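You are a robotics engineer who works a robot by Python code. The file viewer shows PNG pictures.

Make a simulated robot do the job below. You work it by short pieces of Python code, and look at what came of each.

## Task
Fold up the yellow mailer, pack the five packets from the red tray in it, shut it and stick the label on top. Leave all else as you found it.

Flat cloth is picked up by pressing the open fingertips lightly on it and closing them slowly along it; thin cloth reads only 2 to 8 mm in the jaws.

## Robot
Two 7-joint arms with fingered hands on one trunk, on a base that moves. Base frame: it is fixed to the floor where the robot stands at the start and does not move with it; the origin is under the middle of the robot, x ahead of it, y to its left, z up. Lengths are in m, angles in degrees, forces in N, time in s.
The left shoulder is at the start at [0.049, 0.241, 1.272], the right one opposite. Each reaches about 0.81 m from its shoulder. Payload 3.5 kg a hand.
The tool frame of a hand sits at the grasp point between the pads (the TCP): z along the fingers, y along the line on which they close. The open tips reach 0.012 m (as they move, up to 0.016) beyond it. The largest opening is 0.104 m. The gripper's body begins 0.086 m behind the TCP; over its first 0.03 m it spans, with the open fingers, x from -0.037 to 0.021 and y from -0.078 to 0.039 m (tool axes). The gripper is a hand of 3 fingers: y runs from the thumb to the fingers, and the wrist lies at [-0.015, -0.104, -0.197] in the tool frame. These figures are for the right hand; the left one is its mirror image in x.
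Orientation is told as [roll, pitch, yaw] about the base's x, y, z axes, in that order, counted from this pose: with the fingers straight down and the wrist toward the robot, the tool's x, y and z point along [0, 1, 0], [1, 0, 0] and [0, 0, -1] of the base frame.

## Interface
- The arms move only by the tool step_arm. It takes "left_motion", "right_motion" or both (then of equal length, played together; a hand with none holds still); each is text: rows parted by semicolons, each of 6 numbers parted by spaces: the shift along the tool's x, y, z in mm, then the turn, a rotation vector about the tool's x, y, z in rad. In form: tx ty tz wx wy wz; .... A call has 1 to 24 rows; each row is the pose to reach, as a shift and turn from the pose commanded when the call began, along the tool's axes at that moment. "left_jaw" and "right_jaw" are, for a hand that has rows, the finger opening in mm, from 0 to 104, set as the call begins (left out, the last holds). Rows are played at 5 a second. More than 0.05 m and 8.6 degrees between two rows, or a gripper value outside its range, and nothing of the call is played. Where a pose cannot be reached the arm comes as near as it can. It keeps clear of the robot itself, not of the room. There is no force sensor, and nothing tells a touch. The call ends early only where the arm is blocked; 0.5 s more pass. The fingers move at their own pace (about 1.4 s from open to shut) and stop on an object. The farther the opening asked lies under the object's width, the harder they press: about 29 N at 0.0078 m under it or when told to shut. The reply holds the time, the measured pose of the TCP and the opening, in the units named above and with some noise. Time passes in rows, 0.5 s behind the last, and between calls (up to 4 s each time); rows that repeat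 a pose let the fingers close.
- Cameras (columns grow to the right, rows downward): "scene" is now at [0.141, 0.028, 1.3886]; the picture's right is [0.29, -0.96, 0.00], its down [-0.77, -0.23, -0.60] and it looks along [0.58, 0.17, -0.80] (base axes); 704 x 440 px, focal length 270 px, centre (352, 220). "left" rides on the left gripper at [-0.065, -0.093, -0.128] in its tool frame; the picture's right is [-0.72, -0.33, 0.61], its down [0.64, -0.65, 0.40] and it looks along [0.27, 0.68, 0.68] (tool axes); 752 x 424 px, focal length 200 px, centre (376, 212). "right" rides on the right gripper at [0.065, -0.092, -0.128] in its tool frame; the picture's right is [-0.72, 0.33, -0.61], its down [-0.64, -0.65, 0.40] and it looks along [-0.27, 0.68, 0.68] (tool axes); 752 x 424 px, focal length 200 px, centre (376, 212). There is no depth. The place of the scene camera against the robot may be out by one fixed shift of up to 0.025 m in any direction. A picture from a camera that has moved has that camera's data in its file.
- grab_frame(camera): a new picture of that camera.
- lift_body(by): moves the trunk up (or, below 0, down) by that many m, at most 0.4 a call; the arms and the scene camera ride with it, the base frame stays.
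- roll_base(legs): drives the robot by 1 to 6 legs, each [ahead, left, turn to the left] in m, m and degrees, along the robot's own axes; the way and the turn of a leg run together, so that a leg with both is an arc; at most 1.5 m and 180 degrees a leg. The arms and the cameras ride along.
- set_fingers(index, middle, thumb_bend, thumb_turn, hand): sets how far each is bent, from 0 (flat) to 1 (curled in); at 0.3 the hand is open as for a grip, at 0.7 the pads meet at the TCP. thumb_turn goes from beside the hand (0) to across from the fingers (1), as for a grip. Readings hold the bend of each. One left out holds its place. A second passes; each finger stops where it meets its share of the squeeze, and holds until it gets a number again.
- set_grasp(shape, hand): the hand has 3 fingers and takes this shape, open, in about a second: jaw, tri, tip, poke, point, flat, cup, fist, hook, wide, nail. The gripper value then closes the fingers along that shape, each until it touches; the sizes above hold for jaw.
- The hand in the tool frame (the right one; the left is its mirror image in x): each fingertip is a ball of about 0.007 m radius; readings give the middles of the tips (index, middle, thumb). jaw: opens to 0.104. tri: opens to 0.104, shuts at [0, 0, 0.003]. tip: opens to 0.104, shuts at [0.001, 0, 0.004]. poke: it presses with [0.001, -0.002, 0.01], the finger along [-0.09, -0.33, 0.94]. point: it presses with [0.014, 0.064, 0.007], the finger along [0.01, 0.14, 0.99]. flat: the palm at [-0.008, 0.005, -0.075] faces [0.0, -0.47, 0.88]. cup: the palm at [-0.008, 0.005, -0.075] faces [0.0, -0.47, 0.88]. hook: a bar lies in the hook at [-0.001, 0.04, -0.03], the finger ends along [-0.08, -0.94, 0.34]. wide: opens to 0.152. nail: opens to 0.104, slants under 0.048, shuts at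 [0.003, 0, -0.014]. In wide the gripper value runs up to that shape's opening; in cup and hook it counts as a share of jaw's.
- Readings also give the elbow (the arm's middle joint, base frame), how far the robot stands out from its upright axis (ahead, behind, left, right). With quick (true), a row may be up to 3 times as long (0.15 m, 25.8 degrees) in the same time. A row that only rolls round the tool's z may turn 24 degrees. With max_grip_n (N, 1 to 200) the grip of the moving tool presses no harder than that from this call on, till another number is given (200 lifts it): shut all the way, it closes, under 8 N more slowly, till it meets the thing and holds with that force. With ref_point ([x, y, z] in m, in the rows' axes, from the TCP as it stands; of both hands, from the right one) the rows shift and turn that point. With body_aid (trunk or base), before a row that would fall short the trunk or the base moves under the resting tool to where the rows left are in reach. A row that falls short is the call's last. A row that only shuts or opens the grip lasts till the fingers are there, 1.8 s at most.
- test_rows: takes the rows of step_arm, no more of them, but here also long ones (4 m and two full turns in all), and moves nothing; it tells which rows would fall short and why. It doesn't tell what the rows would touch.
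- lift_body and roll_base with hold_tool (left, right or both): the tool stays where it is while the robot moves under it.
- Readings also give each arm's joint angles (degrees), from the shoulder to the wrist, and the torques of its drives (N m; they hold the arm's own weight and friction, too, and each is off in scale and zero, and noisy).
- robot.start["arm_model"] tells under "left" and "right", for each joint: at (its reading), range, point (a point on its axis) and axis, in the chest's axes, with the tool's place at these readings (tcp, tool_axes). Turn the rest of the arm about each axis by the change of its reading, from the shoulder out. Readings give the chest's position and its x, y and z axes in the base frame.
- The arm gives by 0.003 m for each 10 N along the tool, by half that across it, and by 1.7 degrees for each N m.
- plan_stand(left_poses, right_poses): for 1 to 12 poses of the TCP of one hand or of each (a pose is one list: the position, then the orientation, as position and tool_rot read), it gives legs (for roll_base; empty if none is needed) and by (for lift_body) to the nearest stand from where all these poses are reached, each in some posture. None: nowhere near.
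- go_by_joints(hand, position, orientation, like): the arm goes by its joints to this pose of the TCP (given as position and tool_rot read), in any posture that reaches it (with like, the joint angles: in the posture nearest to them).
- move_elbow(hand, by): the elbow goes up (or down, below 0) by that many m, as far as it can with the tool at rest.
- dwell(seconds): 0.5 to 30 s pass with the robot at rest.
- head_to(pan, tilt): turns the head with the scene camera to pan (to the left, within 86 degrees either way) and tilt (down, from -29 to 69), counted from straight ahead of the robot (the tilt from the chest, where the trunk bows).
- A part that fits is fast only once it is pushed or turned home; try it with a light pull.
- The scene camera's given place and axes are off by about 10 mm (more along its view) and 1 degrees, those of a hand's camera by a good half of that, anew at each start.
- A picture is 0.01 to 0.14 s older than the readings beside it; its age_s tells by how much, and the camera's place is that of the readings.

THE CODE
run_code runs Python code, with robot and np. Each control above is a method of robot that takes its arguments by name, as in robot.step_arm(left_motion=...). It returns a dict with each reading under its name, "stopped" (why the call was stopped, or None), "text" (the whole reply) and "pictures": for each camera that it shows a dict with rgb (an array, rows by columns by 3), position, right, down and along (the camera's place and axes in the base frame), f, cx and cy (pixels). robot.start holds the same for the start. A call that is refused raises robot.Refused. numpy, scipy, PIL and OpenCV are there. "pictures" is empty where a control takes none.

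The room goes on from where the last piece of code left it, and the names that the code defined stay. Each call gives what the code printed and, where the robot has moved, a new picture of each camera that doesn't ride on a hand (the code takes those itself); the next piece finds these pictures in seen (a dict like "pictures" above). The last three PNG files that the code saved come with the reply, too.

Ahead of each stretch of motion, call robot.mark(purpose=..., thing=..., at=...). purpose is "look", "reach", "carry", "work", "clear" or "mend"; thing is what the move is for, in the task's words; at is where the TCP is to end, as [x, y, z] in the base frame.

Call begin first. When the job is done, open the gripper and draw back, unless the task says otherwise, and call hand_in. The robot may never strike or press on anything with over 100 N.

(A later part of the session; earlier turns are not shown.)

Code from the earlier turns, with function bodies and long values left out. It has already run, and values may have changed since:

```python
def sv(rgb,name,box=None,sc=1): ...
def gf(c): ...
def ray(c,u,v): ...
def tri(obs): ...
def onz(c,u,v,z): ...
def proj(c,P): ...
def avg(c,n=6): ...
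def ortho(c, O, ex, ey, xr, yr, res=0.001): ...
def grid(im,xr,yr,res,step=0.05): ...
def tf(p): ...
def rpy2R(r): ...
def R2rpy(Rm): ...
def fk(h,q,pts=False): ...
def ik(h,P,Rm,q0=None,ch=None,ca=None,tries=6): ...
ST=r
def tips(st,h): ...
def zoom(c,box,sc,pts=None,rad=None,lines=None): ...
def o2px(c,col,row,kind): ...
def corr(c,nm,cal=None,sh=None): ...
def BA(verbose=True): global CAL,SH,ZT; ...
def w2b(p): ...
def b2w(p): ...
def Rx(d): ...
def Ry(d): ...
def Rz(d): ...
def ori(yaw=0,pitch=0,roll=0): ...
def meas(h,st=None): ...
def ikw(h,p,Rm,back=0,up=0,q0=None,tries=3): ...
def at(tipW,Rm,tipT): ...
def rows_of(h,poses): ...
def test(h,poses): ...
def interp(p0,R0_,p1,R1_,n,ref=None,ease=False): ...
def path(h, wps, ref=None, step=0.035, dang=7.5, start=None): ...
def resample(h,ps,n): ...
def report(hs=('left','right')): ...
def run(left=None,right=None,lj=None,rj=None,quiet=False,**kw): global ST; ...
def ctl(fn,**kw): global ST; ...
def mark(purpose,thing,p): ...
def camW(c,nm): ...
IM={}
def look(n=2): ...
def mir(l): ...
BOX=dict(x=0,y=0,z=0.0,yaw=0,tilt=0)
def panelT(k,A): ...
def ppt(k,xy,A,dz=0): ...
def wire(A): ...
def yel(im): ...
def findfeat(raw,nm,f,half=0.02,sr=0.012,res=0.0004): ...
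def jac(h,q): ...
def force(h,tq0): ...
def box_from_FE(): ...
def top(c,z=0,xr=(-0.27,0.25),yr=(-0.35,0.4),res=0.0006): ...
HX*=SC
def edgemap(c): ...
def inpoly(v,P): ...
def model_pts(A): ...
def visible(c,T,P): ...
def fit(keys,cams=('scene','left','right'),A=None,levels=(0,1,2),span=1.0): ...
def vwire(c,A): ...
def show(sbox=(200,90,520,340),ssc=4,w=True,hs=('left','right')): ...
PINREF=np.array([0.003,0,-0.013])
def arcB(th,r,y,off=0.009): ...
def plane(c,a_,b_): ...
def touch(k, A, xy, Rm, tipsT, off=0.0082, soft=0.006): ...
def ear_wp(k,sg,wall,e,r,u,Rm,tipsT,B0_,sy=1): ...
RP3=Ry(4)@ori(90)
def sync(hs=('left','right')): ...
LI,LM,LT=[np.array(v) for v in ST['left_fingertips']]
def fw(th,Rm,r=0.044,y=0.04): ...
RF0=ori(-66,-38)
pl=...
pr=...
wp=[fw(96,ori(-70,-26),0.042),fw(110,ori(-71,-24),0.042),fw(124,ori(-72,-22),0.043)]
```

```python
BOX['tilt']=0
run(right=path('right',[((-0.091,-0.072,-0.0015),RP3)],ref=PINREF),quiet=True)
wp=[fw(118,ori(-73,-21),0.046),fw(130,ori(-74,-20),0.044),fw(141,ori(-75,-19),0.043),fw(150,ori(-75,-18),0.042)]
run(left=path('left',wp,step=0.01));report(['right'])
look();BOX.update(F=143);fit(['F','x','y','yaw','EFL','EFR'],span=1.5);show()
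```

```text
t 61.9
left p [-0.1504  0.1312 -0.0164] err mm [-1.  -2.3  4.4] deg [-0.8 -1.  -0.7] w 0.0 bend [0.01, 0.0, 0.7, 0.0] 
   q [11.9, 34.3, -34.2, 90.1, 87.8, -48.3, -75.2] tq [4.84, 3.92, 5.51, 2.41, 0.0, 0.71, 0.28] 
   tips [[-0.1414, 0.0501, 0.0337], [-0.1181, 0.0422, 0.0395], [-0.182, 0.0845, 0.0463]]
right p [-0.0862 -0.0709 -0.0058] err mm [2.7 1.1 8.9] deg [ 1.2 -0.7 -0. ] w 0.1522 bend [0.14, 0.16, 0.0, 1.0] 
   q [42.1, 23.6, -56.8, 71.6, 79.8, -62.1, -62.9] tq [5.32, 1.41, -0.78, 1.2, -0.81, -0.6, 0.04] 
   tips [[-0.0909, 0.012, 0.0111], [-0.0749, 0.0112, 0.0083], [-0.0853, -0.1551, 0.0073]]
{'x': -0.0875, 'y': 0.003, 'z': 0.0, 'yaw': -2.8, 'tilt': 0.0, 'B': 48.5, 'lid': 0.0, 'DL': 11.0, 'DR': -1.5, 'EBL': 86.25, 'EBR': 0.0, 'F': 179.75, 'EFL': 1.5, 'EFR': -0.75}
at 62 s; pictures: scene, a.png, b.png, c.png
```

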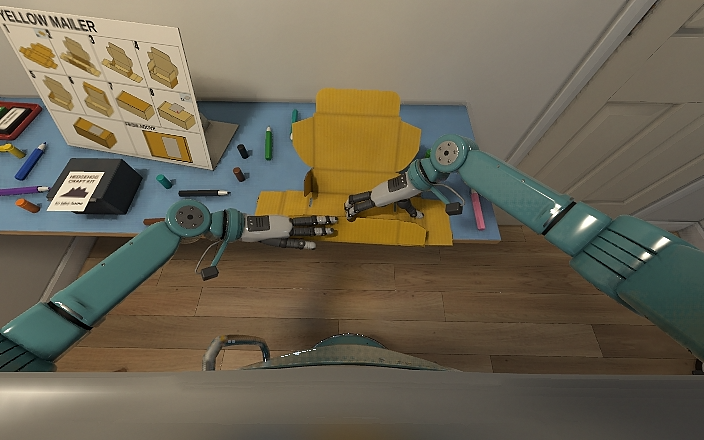

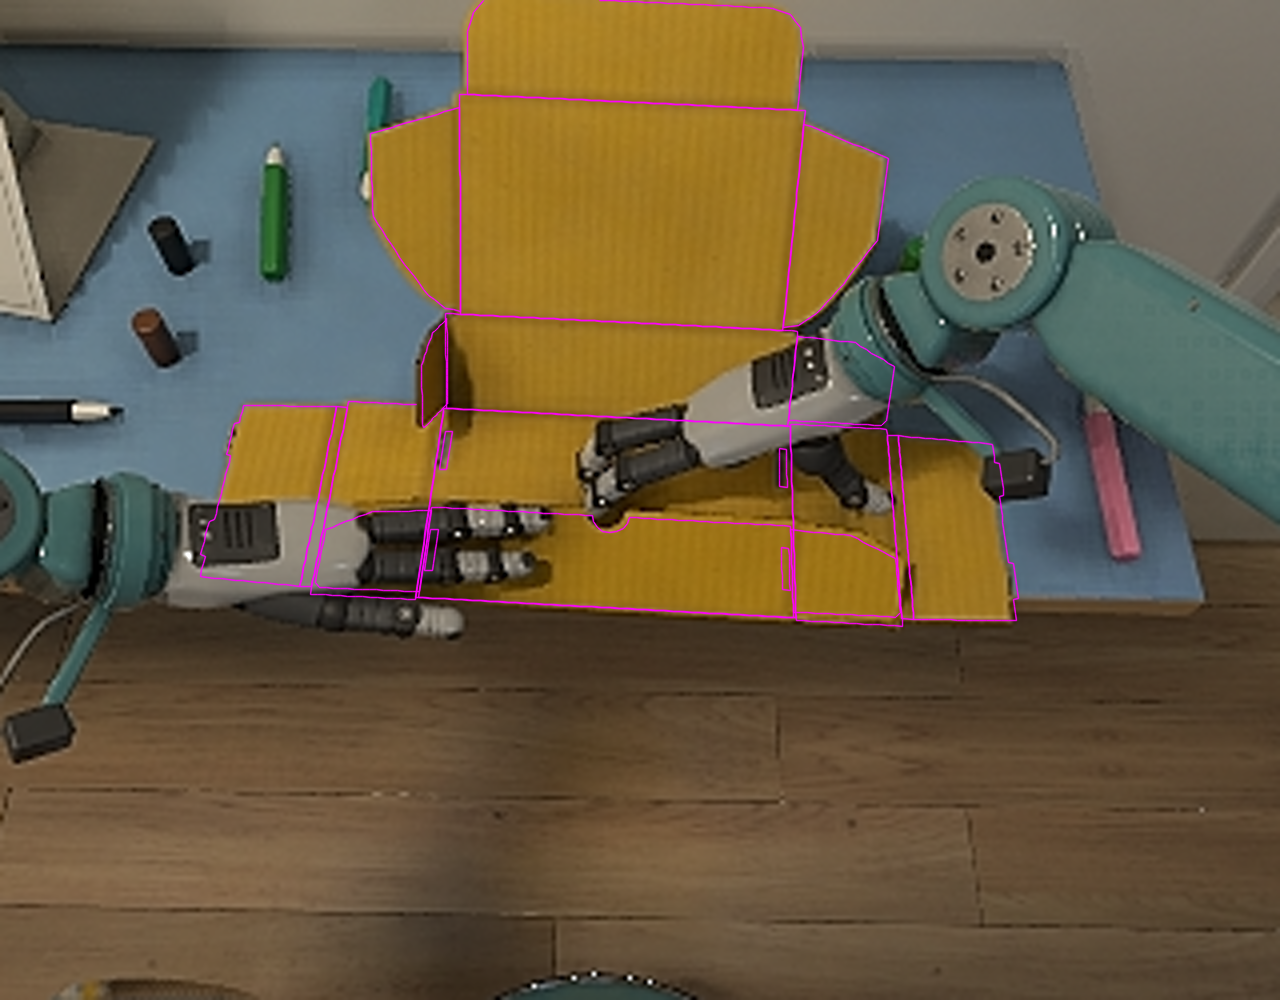

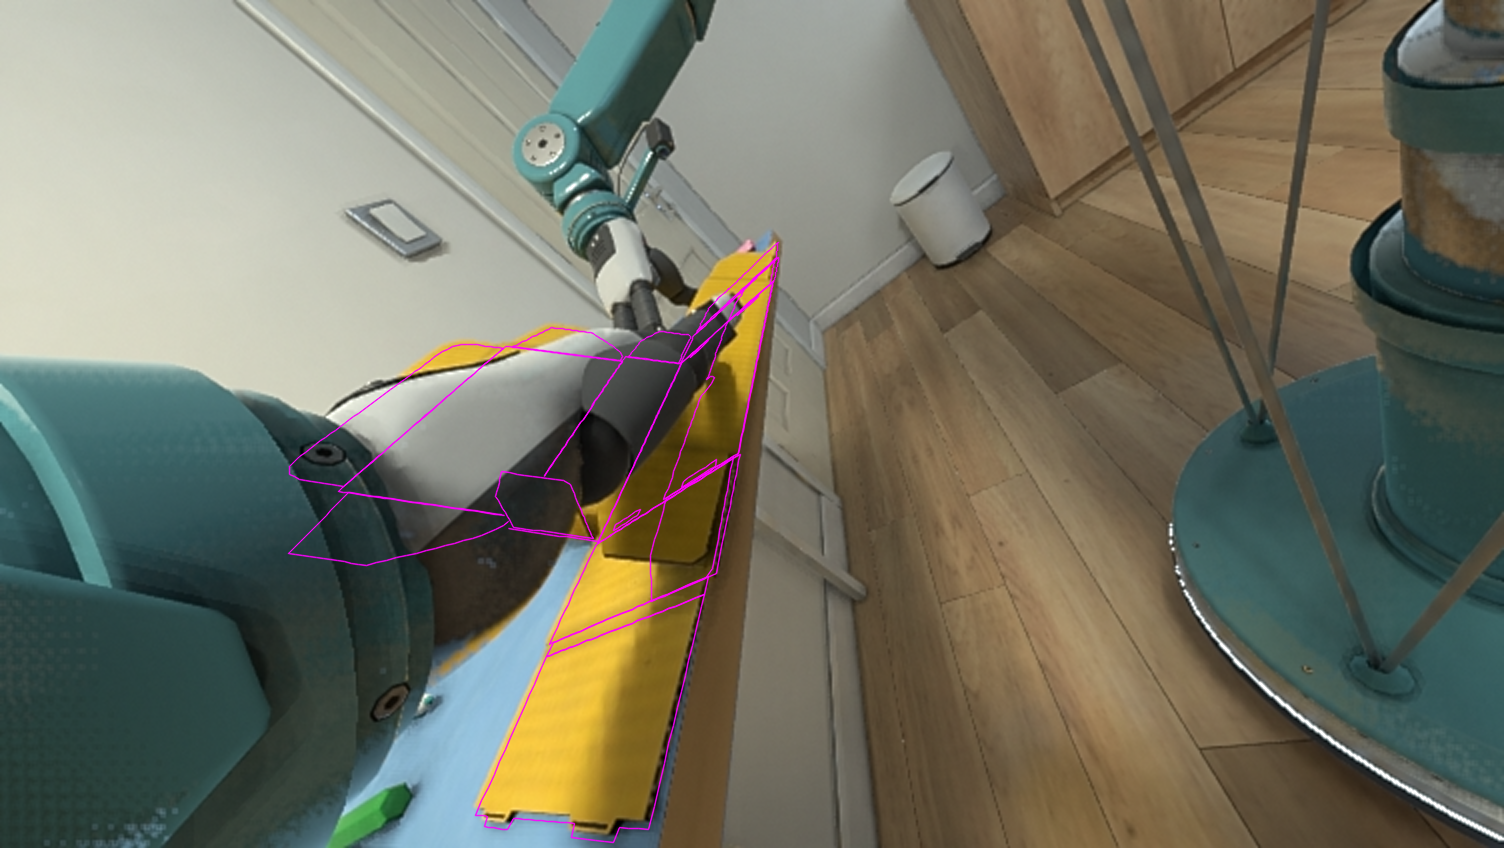

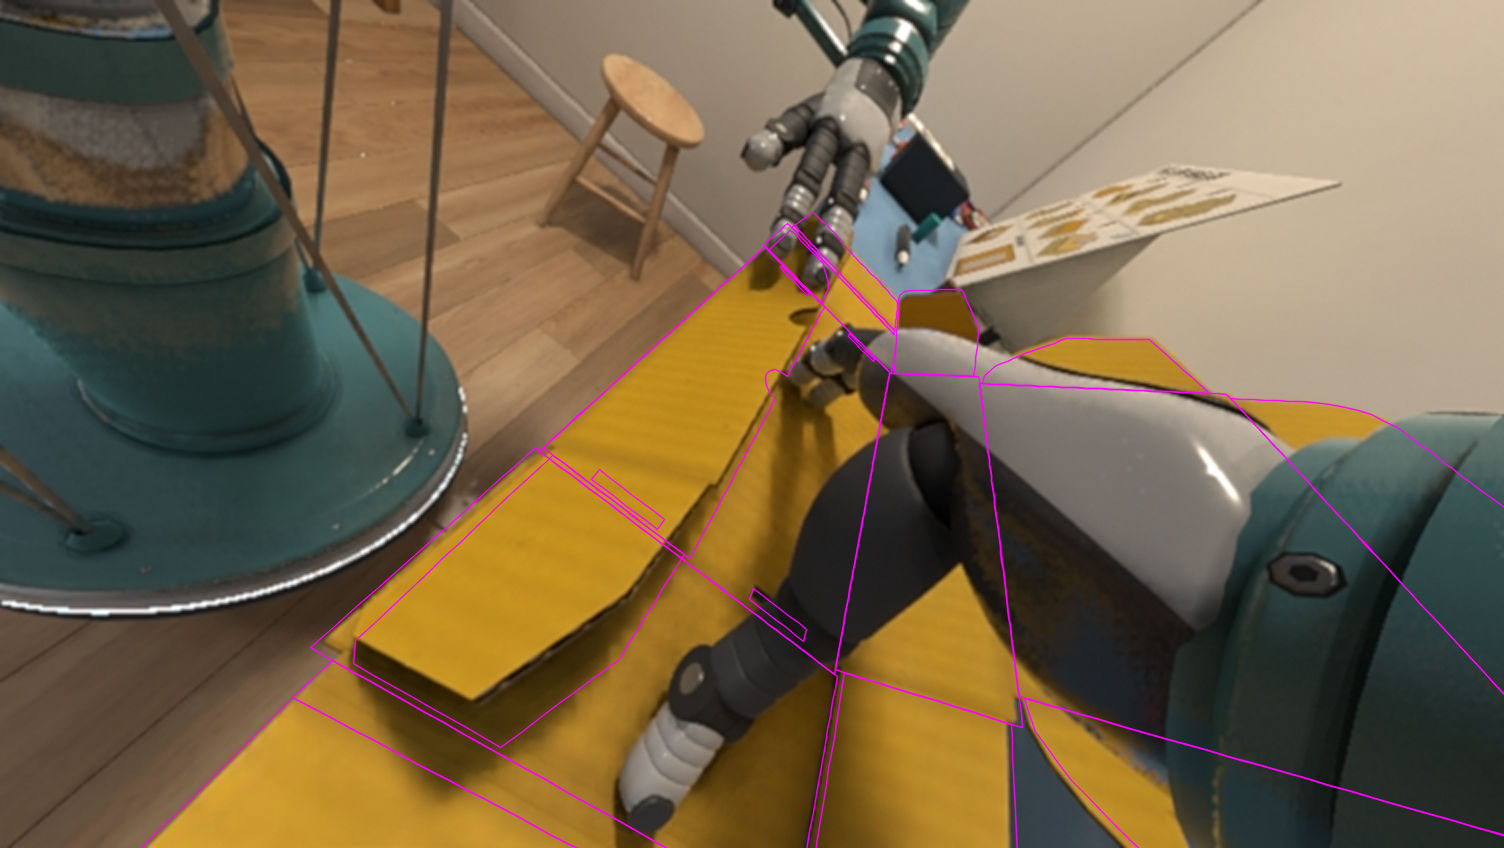

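```python
BOX.update(F=140,EFL=0,EFR=0)
Rm=ori(-75,-18)
run(left=path('left',[fw(163,Rm,0.042)],step=0.004));report(['right'])
look();BOX.update(F=150);fit(['F','EFR'],('right',),levels=(1,2));sv(zoom(IM['right'],(100,50,500,400),3,lines=vwire(IM['right'],BOX)),'c.png')
wp=[fw(140,Rm,0.043),fw(115,Rm,0.044,0.045),fw(90,Rm,0.044,0.06),fw(62,Rm,0.044,0.085)]
mark('clear','yellow mailer front wall',wp[-1][0])
run(left=path('left',wp,step=0.022));report(['right'])
look();BOX.update(F=76,EFR=0);fit(['F','x','y','yaw','EFL','EFR'],levels=(0,1,2));show(hs=('right',))
```

```text
t 63.2
left p [-0.1397  0.1288 -0.0215] err mm [-0.4 -2.3  6.8] deg [-1.9 -1.5 -1.5] w 0.0 bend [0.01, 0.0, 0.7, 0.0] 
   q [13.5, 32.3, -33.9, 85.8, 90.3, -49.5, -79.7] tq [5.7, 3.3, 5.69, 0.88, -0.71, 1.48, 0.5] 
   tips [[-0.1326, 0.0477, 0.0298], [-0.1118, 0.0389, 0.0363], [-0.1725, 0.0838, 0.0418]]
right p [-0.0862 -0.0711 -0.0057] err mm [2.7 0.9 9. ] deg [ 1.4 -0.7 -0.1] w 0.1519 bend [0.14, 0.16, 0.0, 1.0] 
   q [42.0, 23.6, -56.7, 71.5, 79.9, -62.0, -63.1] tq [5.16, 0.89, -0.92, 1.48, -0.75, -0.73, 0.13] 
   tips [[-0.0908, 0.0118, 0.0115], [-0.0732, 0.0123, 0.0085], [-0.0849, -0.1554, 0.0077]]
{'x': -0.0875, 'y': 0.003, 'z': 0.0, 'yaw': -2.8, 'tilt': 0.0, 'B': 48.5, 'lid': 0.0, 'DL': 11.0, 'DR': -1.5, 'EBL': 86.25, 'EBR': 0.0, 'F': 138.75, 'EFL': 0.0, 'EFR': -1.5}
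t 65.2
left p [-0.2108  0.1808 -0.0168] err mm [-0.9 -0.3 -0.9] deg [0.1 0.  0.3] w 0.0 bend [0.01, 0.0, 0.7, 0.0] 
   q [-1.0, 44.1, -28.9, 99.9, 92.6, -45.0, -78.5] tq [3.54, 5.06, 3.87, 4.58, 0.62, 0.09, 0.13] 
   tips [[-0.1997, 0.0983, 0.0314], [-0.1758, 0.092, 0.0343], [-0.2404, 0.1326, 0.0457]]
right p [-0.0855 -0.0715 -0.0066] err mm [3.4 0.5 8.1] deg [ 1.4 -0.5 -0.2] w 0.152 bend [0.14, 0.16, 0.0, 1.0] 
   q [42.0, 23.7, -56.8, 71.7, 79.7, -62.0, -62.7] tq [5.1, 1.18, -0.87, 1.31, -0.78, -0.57, 0.01] 
   tips [[-0.0899, 0.0114, 0.0106], [-0.0726, 0.0105, 0.0088], [-0.0849, -0.1556, 0.0063]]
{'x': -0.085, 'y': 0.003, 'z': 0.0, 'yaw': -3.15, 'tilt': 0.0, 'B': 48.5, 'lid': 0.0, 'DL': 11.0, 'DR': -1.5, 'EBL': 86.25, 'EBR': 0.0, 'F': 73.75, 'EFL': -1.5, 'EFR': 0.0}
at 65 s; pictures: scene, c.png, a.png, b.png
```

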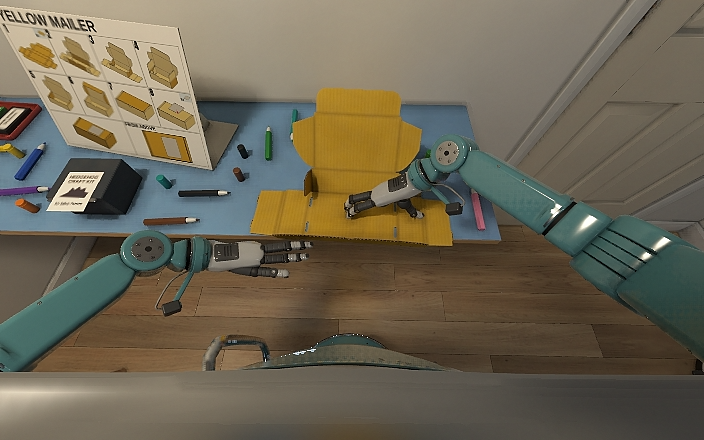

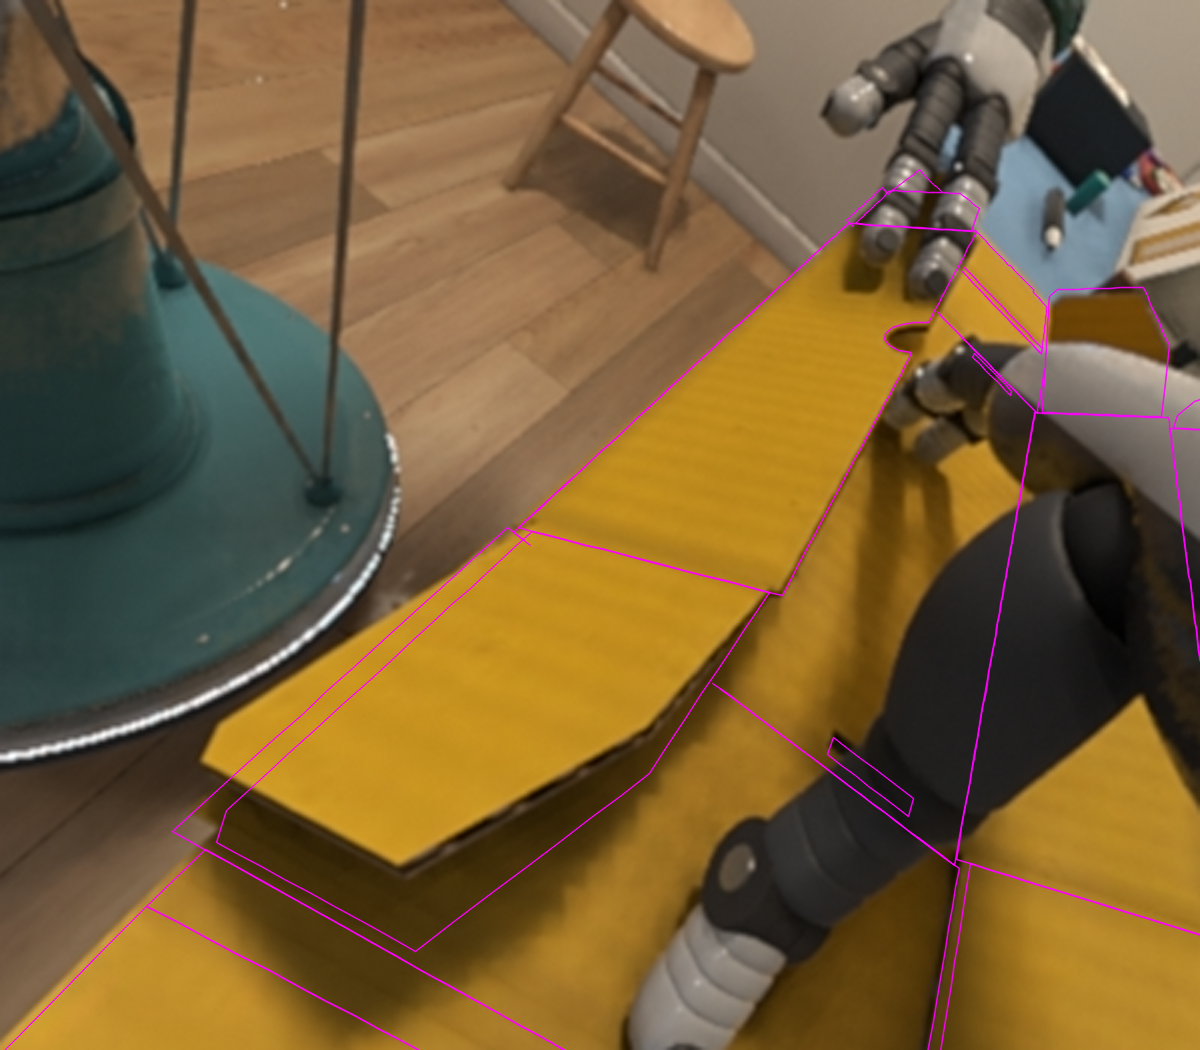

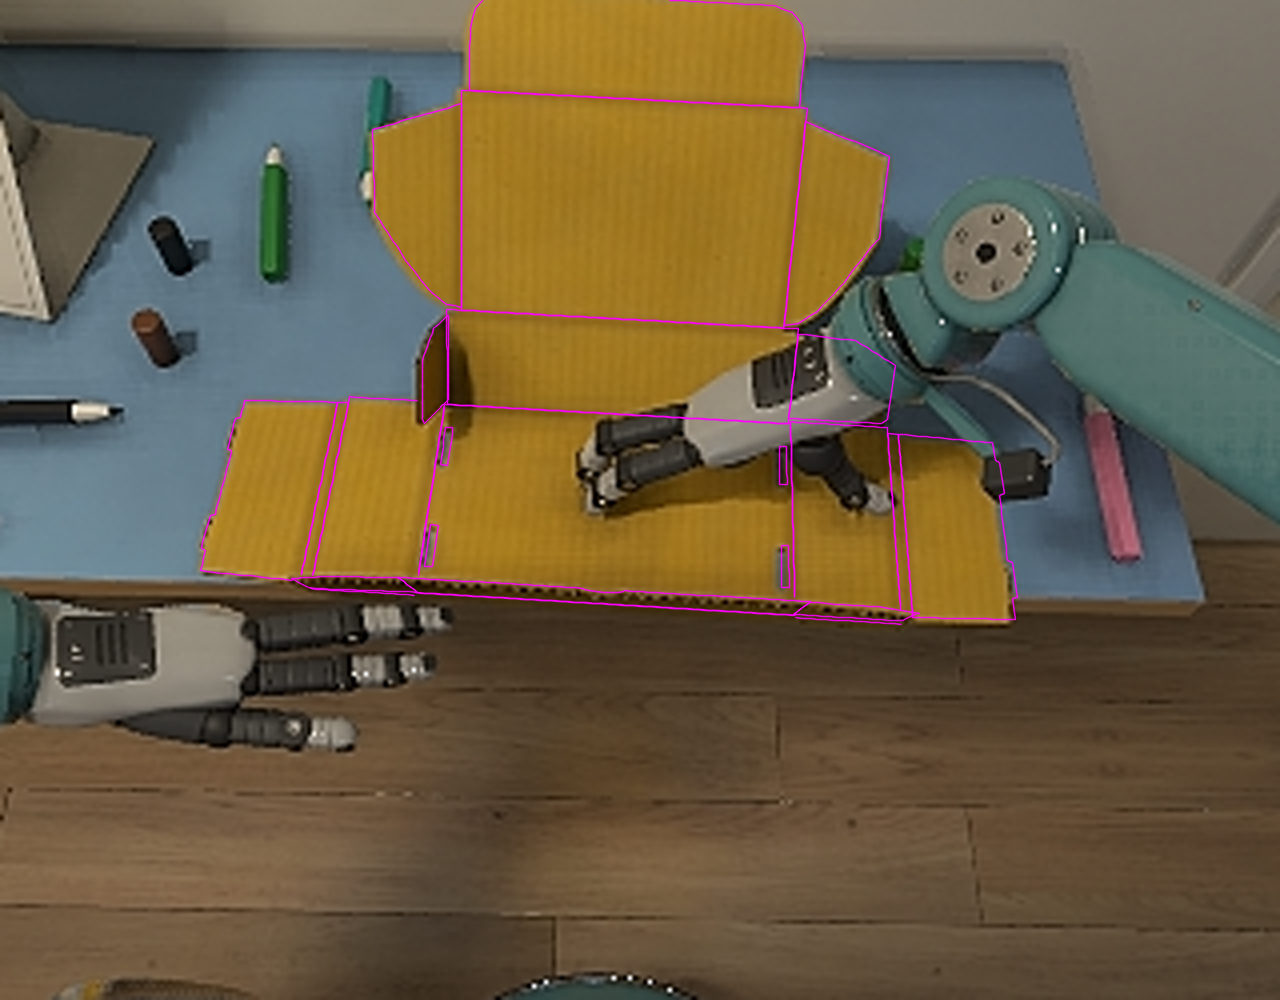

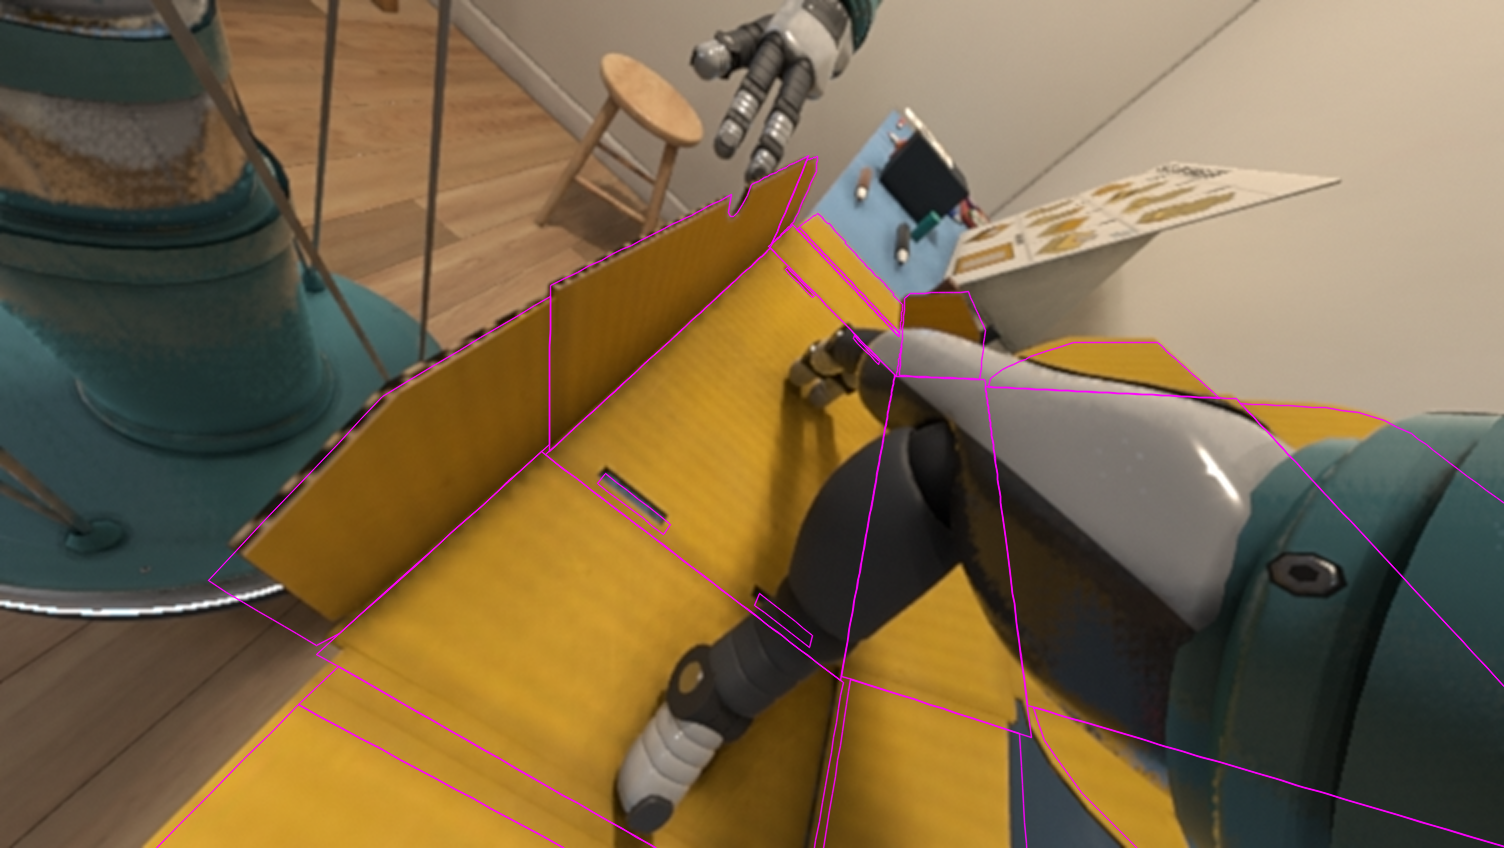

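```python
BOX.update(x=-0.0865,yaw=-2.9,EFL=0)
ctl('set_fingers',thumb_bend=0.15,thumb_turn=0.0,hand='left')
LI=np.array([-0.0116,0.0904,-0.0179]);LM=np.array([0.0104,0.1058,-0.0187]);print(ST['left_fingertips'])
def efl(e,r,u,yaw,F0=74): return ear_wp('EFL',-1,'F',e,r,u,ori(yaw,-16),[LI,LM],F0)
wp=[efl(-18,0.04,0.032,-80),efl(5,0.045,0.03,-84),efl(25,0.046,0.03,-88),efl(48,0.046,0.03,-92),efl(72,0.045,0.03,-96),efl(96,0.044,0.03,-100),efl(120,0.043,0.028,-104),efl(145,0.043,0.026,-106),efl(166,0.043,0.026,-107)]
for p,Rm in wp: print((p+Rm@LI).round(3),(p+Rm@LM).round(3))
mark('work','yellow mailer front left ear',wp[-1][0])
pp=path('left',wp,step=0.025);r=robot.test_rows(left_motion=rows_of('left',pp));print(r['text'])
if 'every row is in reach' in r['text']: run(left=pp)
look();BOX.update(F=68,EFL=160);fit(['F','EFL'],('right',),levels=(1,2));show(hs=('right',));sv(zoom(IM['scene'],(270,180,370,260),12),'c.png')
```

```text
[[-0.0111, 0.0933, -0.0205], [0.0103, 0.106, -0.0195], [-0.1001, 0.0029, -0.0664]]
[-0.194  0.157  0.022] [-0.169  0.147  0.027]
[-0.176  0.168  0.024] [-0.153  0.156  0.029]
[-0.159  0.169  0.027] [-0.137  0.155  0.032]
[-0.143  0.162  0.03 ] [-0.121  0.146  0.035]
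[-0.132  0.147  0.034] [-0.112  0.131  0.039]
[-0.128  0.13   0.037] [-0.109  0.112  0.042]
[-0.129  0.11   0.037] [-0.111  0.091  0.042]
[-0.132  0.086  0.035] [-0.115  0.066  0.04 ]
[-0.142  0.073  0.031] [-0.125  0.052  0.036]
every row is in reach
left fingertips at the last pose, as now bent (base frame): [[0.478, 0.102, 0.837], [0.5, 0.09, 0.838], [0.388, 0.201, 0.855]]
t 69.6
left p [-0.1075  0.147  -0.0122] err mm [-0.9 -0.8 -1.4] deg [0.3 0.  0.2] w 0.1625 bend [0.0, 0.0, 0.18, 0.01] 
   q [37.2, 23.3, -40.8, 57.1, 92.5, -80.9, -102.0] tq [7.54, 2.13, 3.69, 4.22, 0.84, -0.13, 0.13] 
   tips [[-0.1423, 0.0698, 0.034], [-0.1255, 0.0514, 0.0352], [-0.1932, 0.2376, 0.0595]]
{'x': -0.0865, 'y': 0.003, 'z': 0.0, 'yaw': -2.9, 'tilt': 0.0, 'B': 48.5, 'lid': 0.0, 'DL': 11.0, 'DR': -1.5, 'EBL': 86.25, 'EBR': 0.0, 'F': 68.75, 'EFL': 169.0, 'EFR': 0.0}
at 70 s; pictures: scene, a.png, b.png, c.png
```

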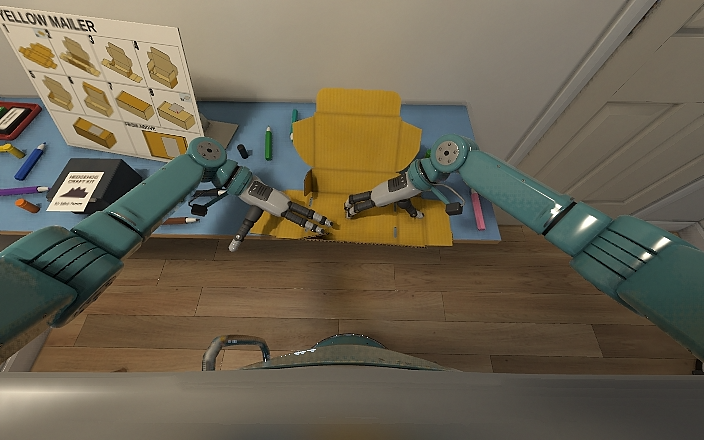

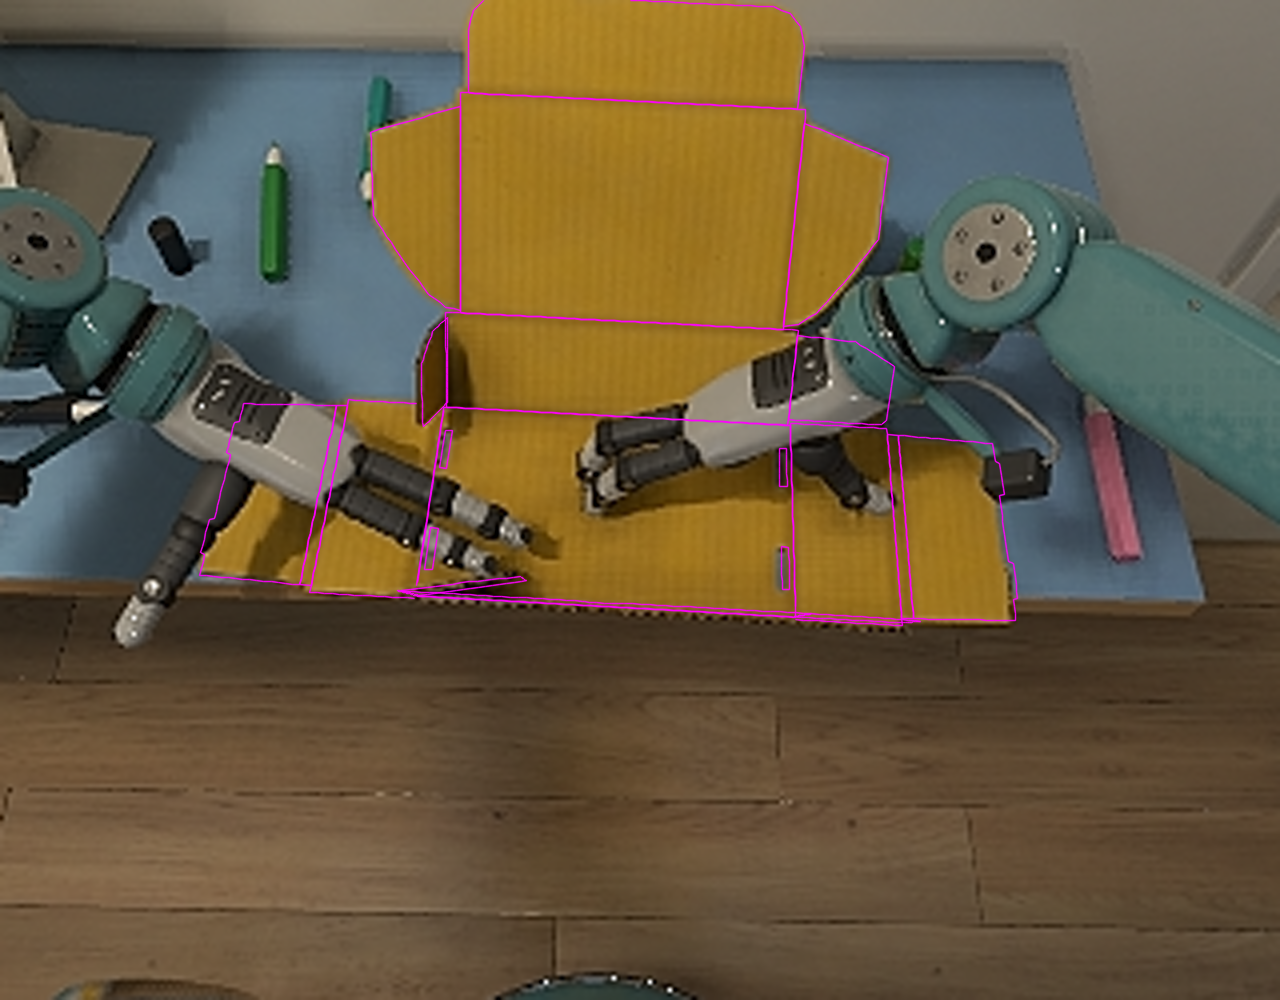

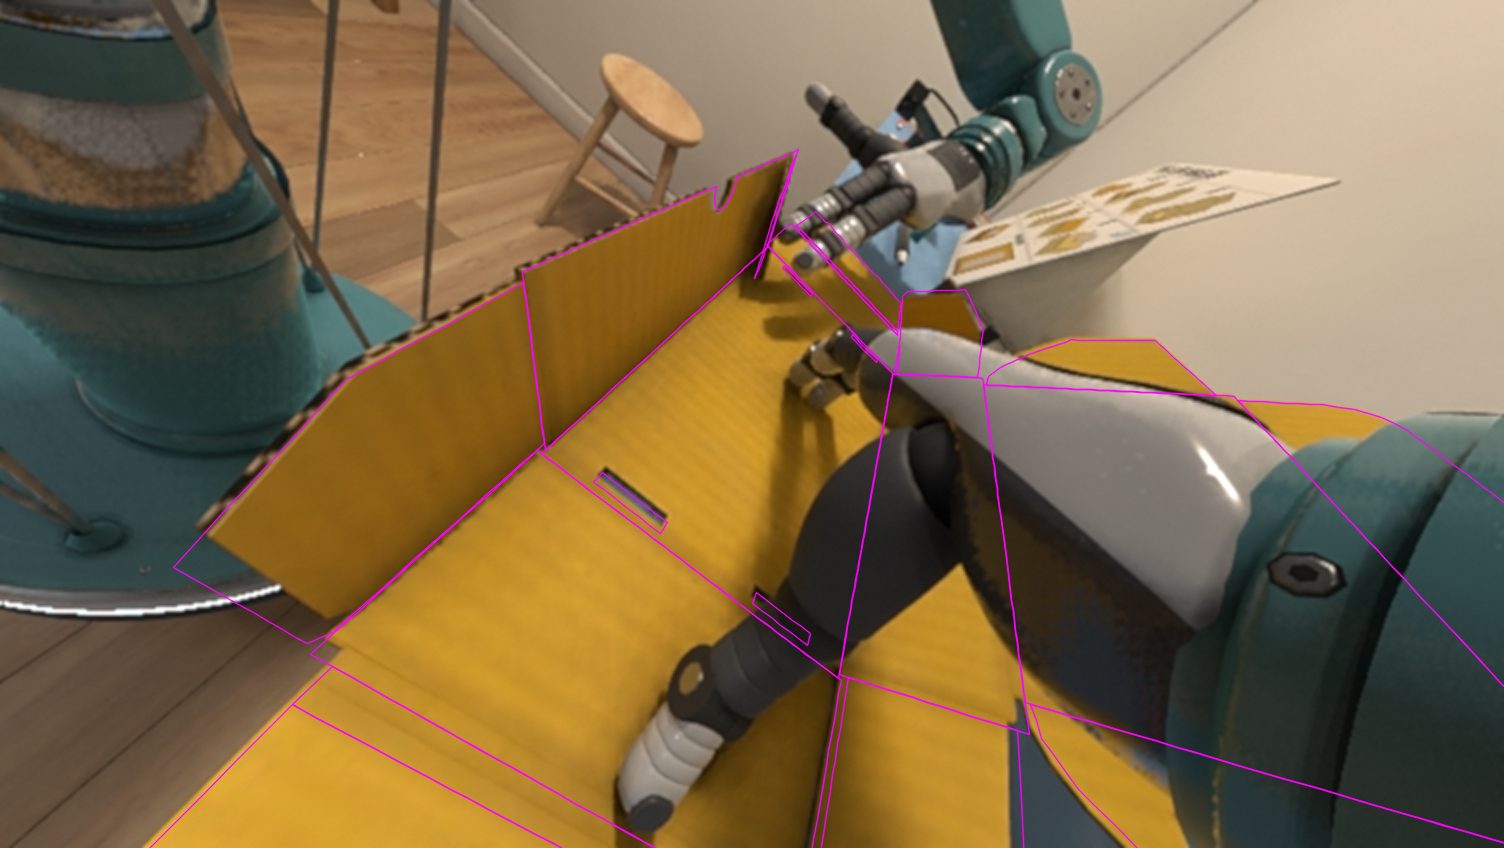

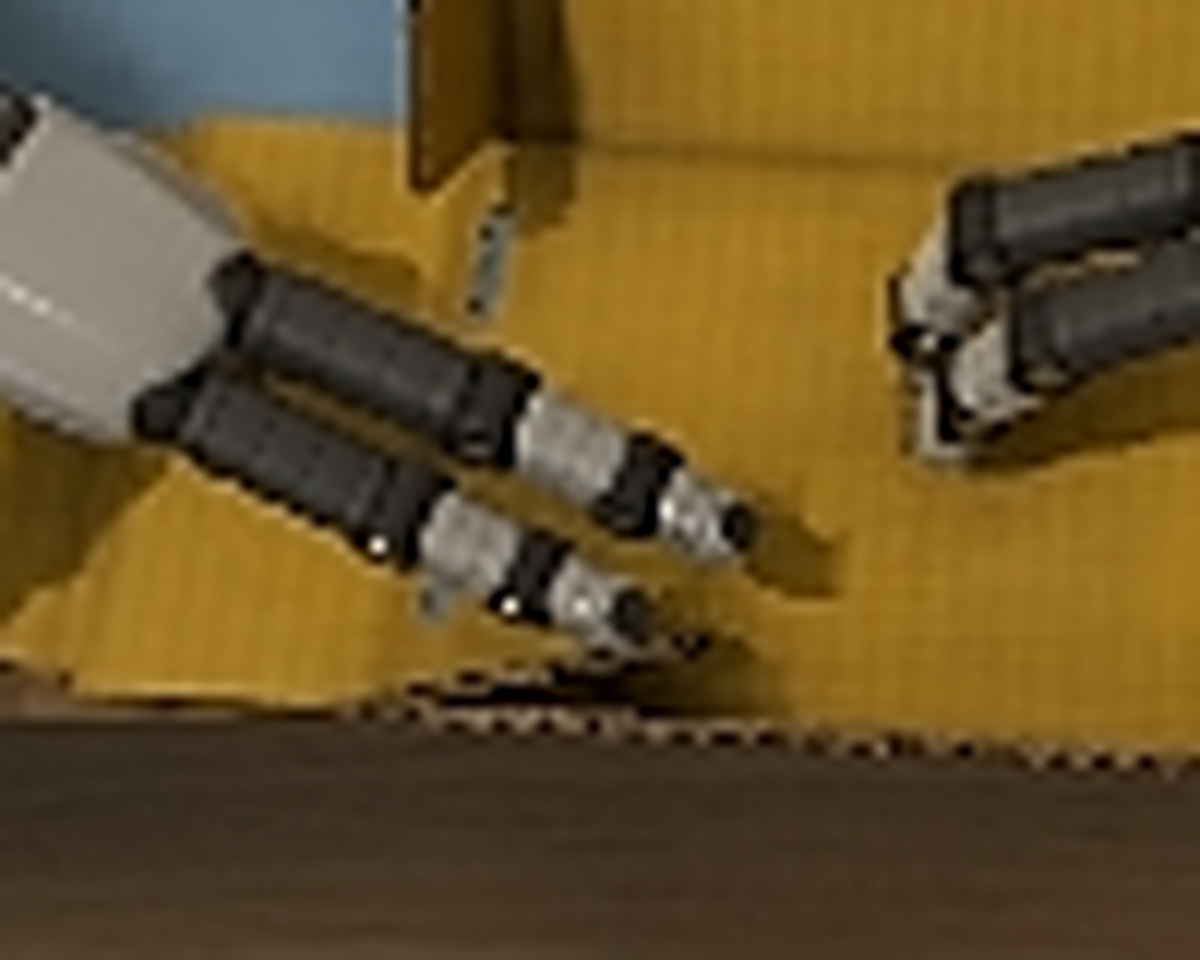

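```python
RLP=ori(-93)
mark('clear','yellow mailer front left ear',(-0.09,0.13,0.10))
wp=[efl(140,0.043,0.028,-104),efl(110,0.044,0.03,-100),efl(70,0.046,0.034,-97),(at((-0.115,0.14,0.085),ori(-95,-10),LI),ori(-95,-10)),((-0.085,0.15,0.10),RLP)]
pl=path('left',wp,step=0.03)
RR0=ori(72,-14)
RI=np.array([0.0116,0.0904,-0.0179]);RM=np.array([-0.0104,0.1058,-0.0187])
run(left=pl[:3],quiet=True)
run(left=pl[3:],right=path('right',[((-0.088,-0.075,0.05),RP3,0.02),((-0.085,-0.13,0.10),ori(85,-4)),((-0.075,-0.25,0.07),RR0)]))
ctl('set_grasp',shape='jaw',hand='left');ctl('set_fingers',index=0,middle=0,thumb_bend=0.15,thumb_turn=0.0,hand='right');print(ST['right_fingertips'])
look();BOX.update(F=70,EFL=84);fit(['x','y','yaw','F','EFL','B','EBL'],levels=(1,2));show()
```

```text
t 73.2
left p [-0.0861  0.1502  0.0998] err mm [-1.1  0.2 -0.2] deg [ 0.3 -0.1  0.2] w 0.1627 bend [0.0, 0.0, 0.17, 0.02] 
   q [42.3, 34.5, -44.8, 92.3, 79.6, -77.3, -56.9] tq [7.81, 2.54, 6.23, 3.42, 0.72, 0.27, 0.06] 
   tips [[-0.1021, 0.0555, 0.122], [-0.0811, 0.0437, 0.1188], [-0.1926, 0.1952, 0.1854]]
right p [-0.0771 -0.248   0.0691] err mm [-2.1  2.  -0.9] deg [ 0.2  0.2 -0.1] w 0.152 bend [0.14, 0.16, 0.0, 1.0] 
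   q [26.5, 52.2, -35.6, 86.9, 103.9, -56.0, -71.8] tq [9.28, 6.55, 4.7, 3.85, 0.5, 0.35, 0.12] 
   tips [[-0.0582, -0.1729, 0.1039], [-0.0425, -0.1781, 0.1009], [-0.1035, -0.3287, 0.0632]]
[[0.0109, 0.0967, -0.0253], [-0.0106, 0.0959, -0.0112], [0.031, -0.073, -0.0067]]
{'x': -0.0865, 'y': 0.002, 'z': 0.0, 'yaw': -3.25, 'tilt': 0.0, 'B': 49.25, 'lid': 0.0, 'DL': 11.0, 'DR': -1.5, 'EBL': 87.75, 'EBR': 0.0, 'F': 65.5, 'EFL': 78.0, 'EFR': 0.0}
at 75 s; pictures: scene, a.png, b.png, c.png
```

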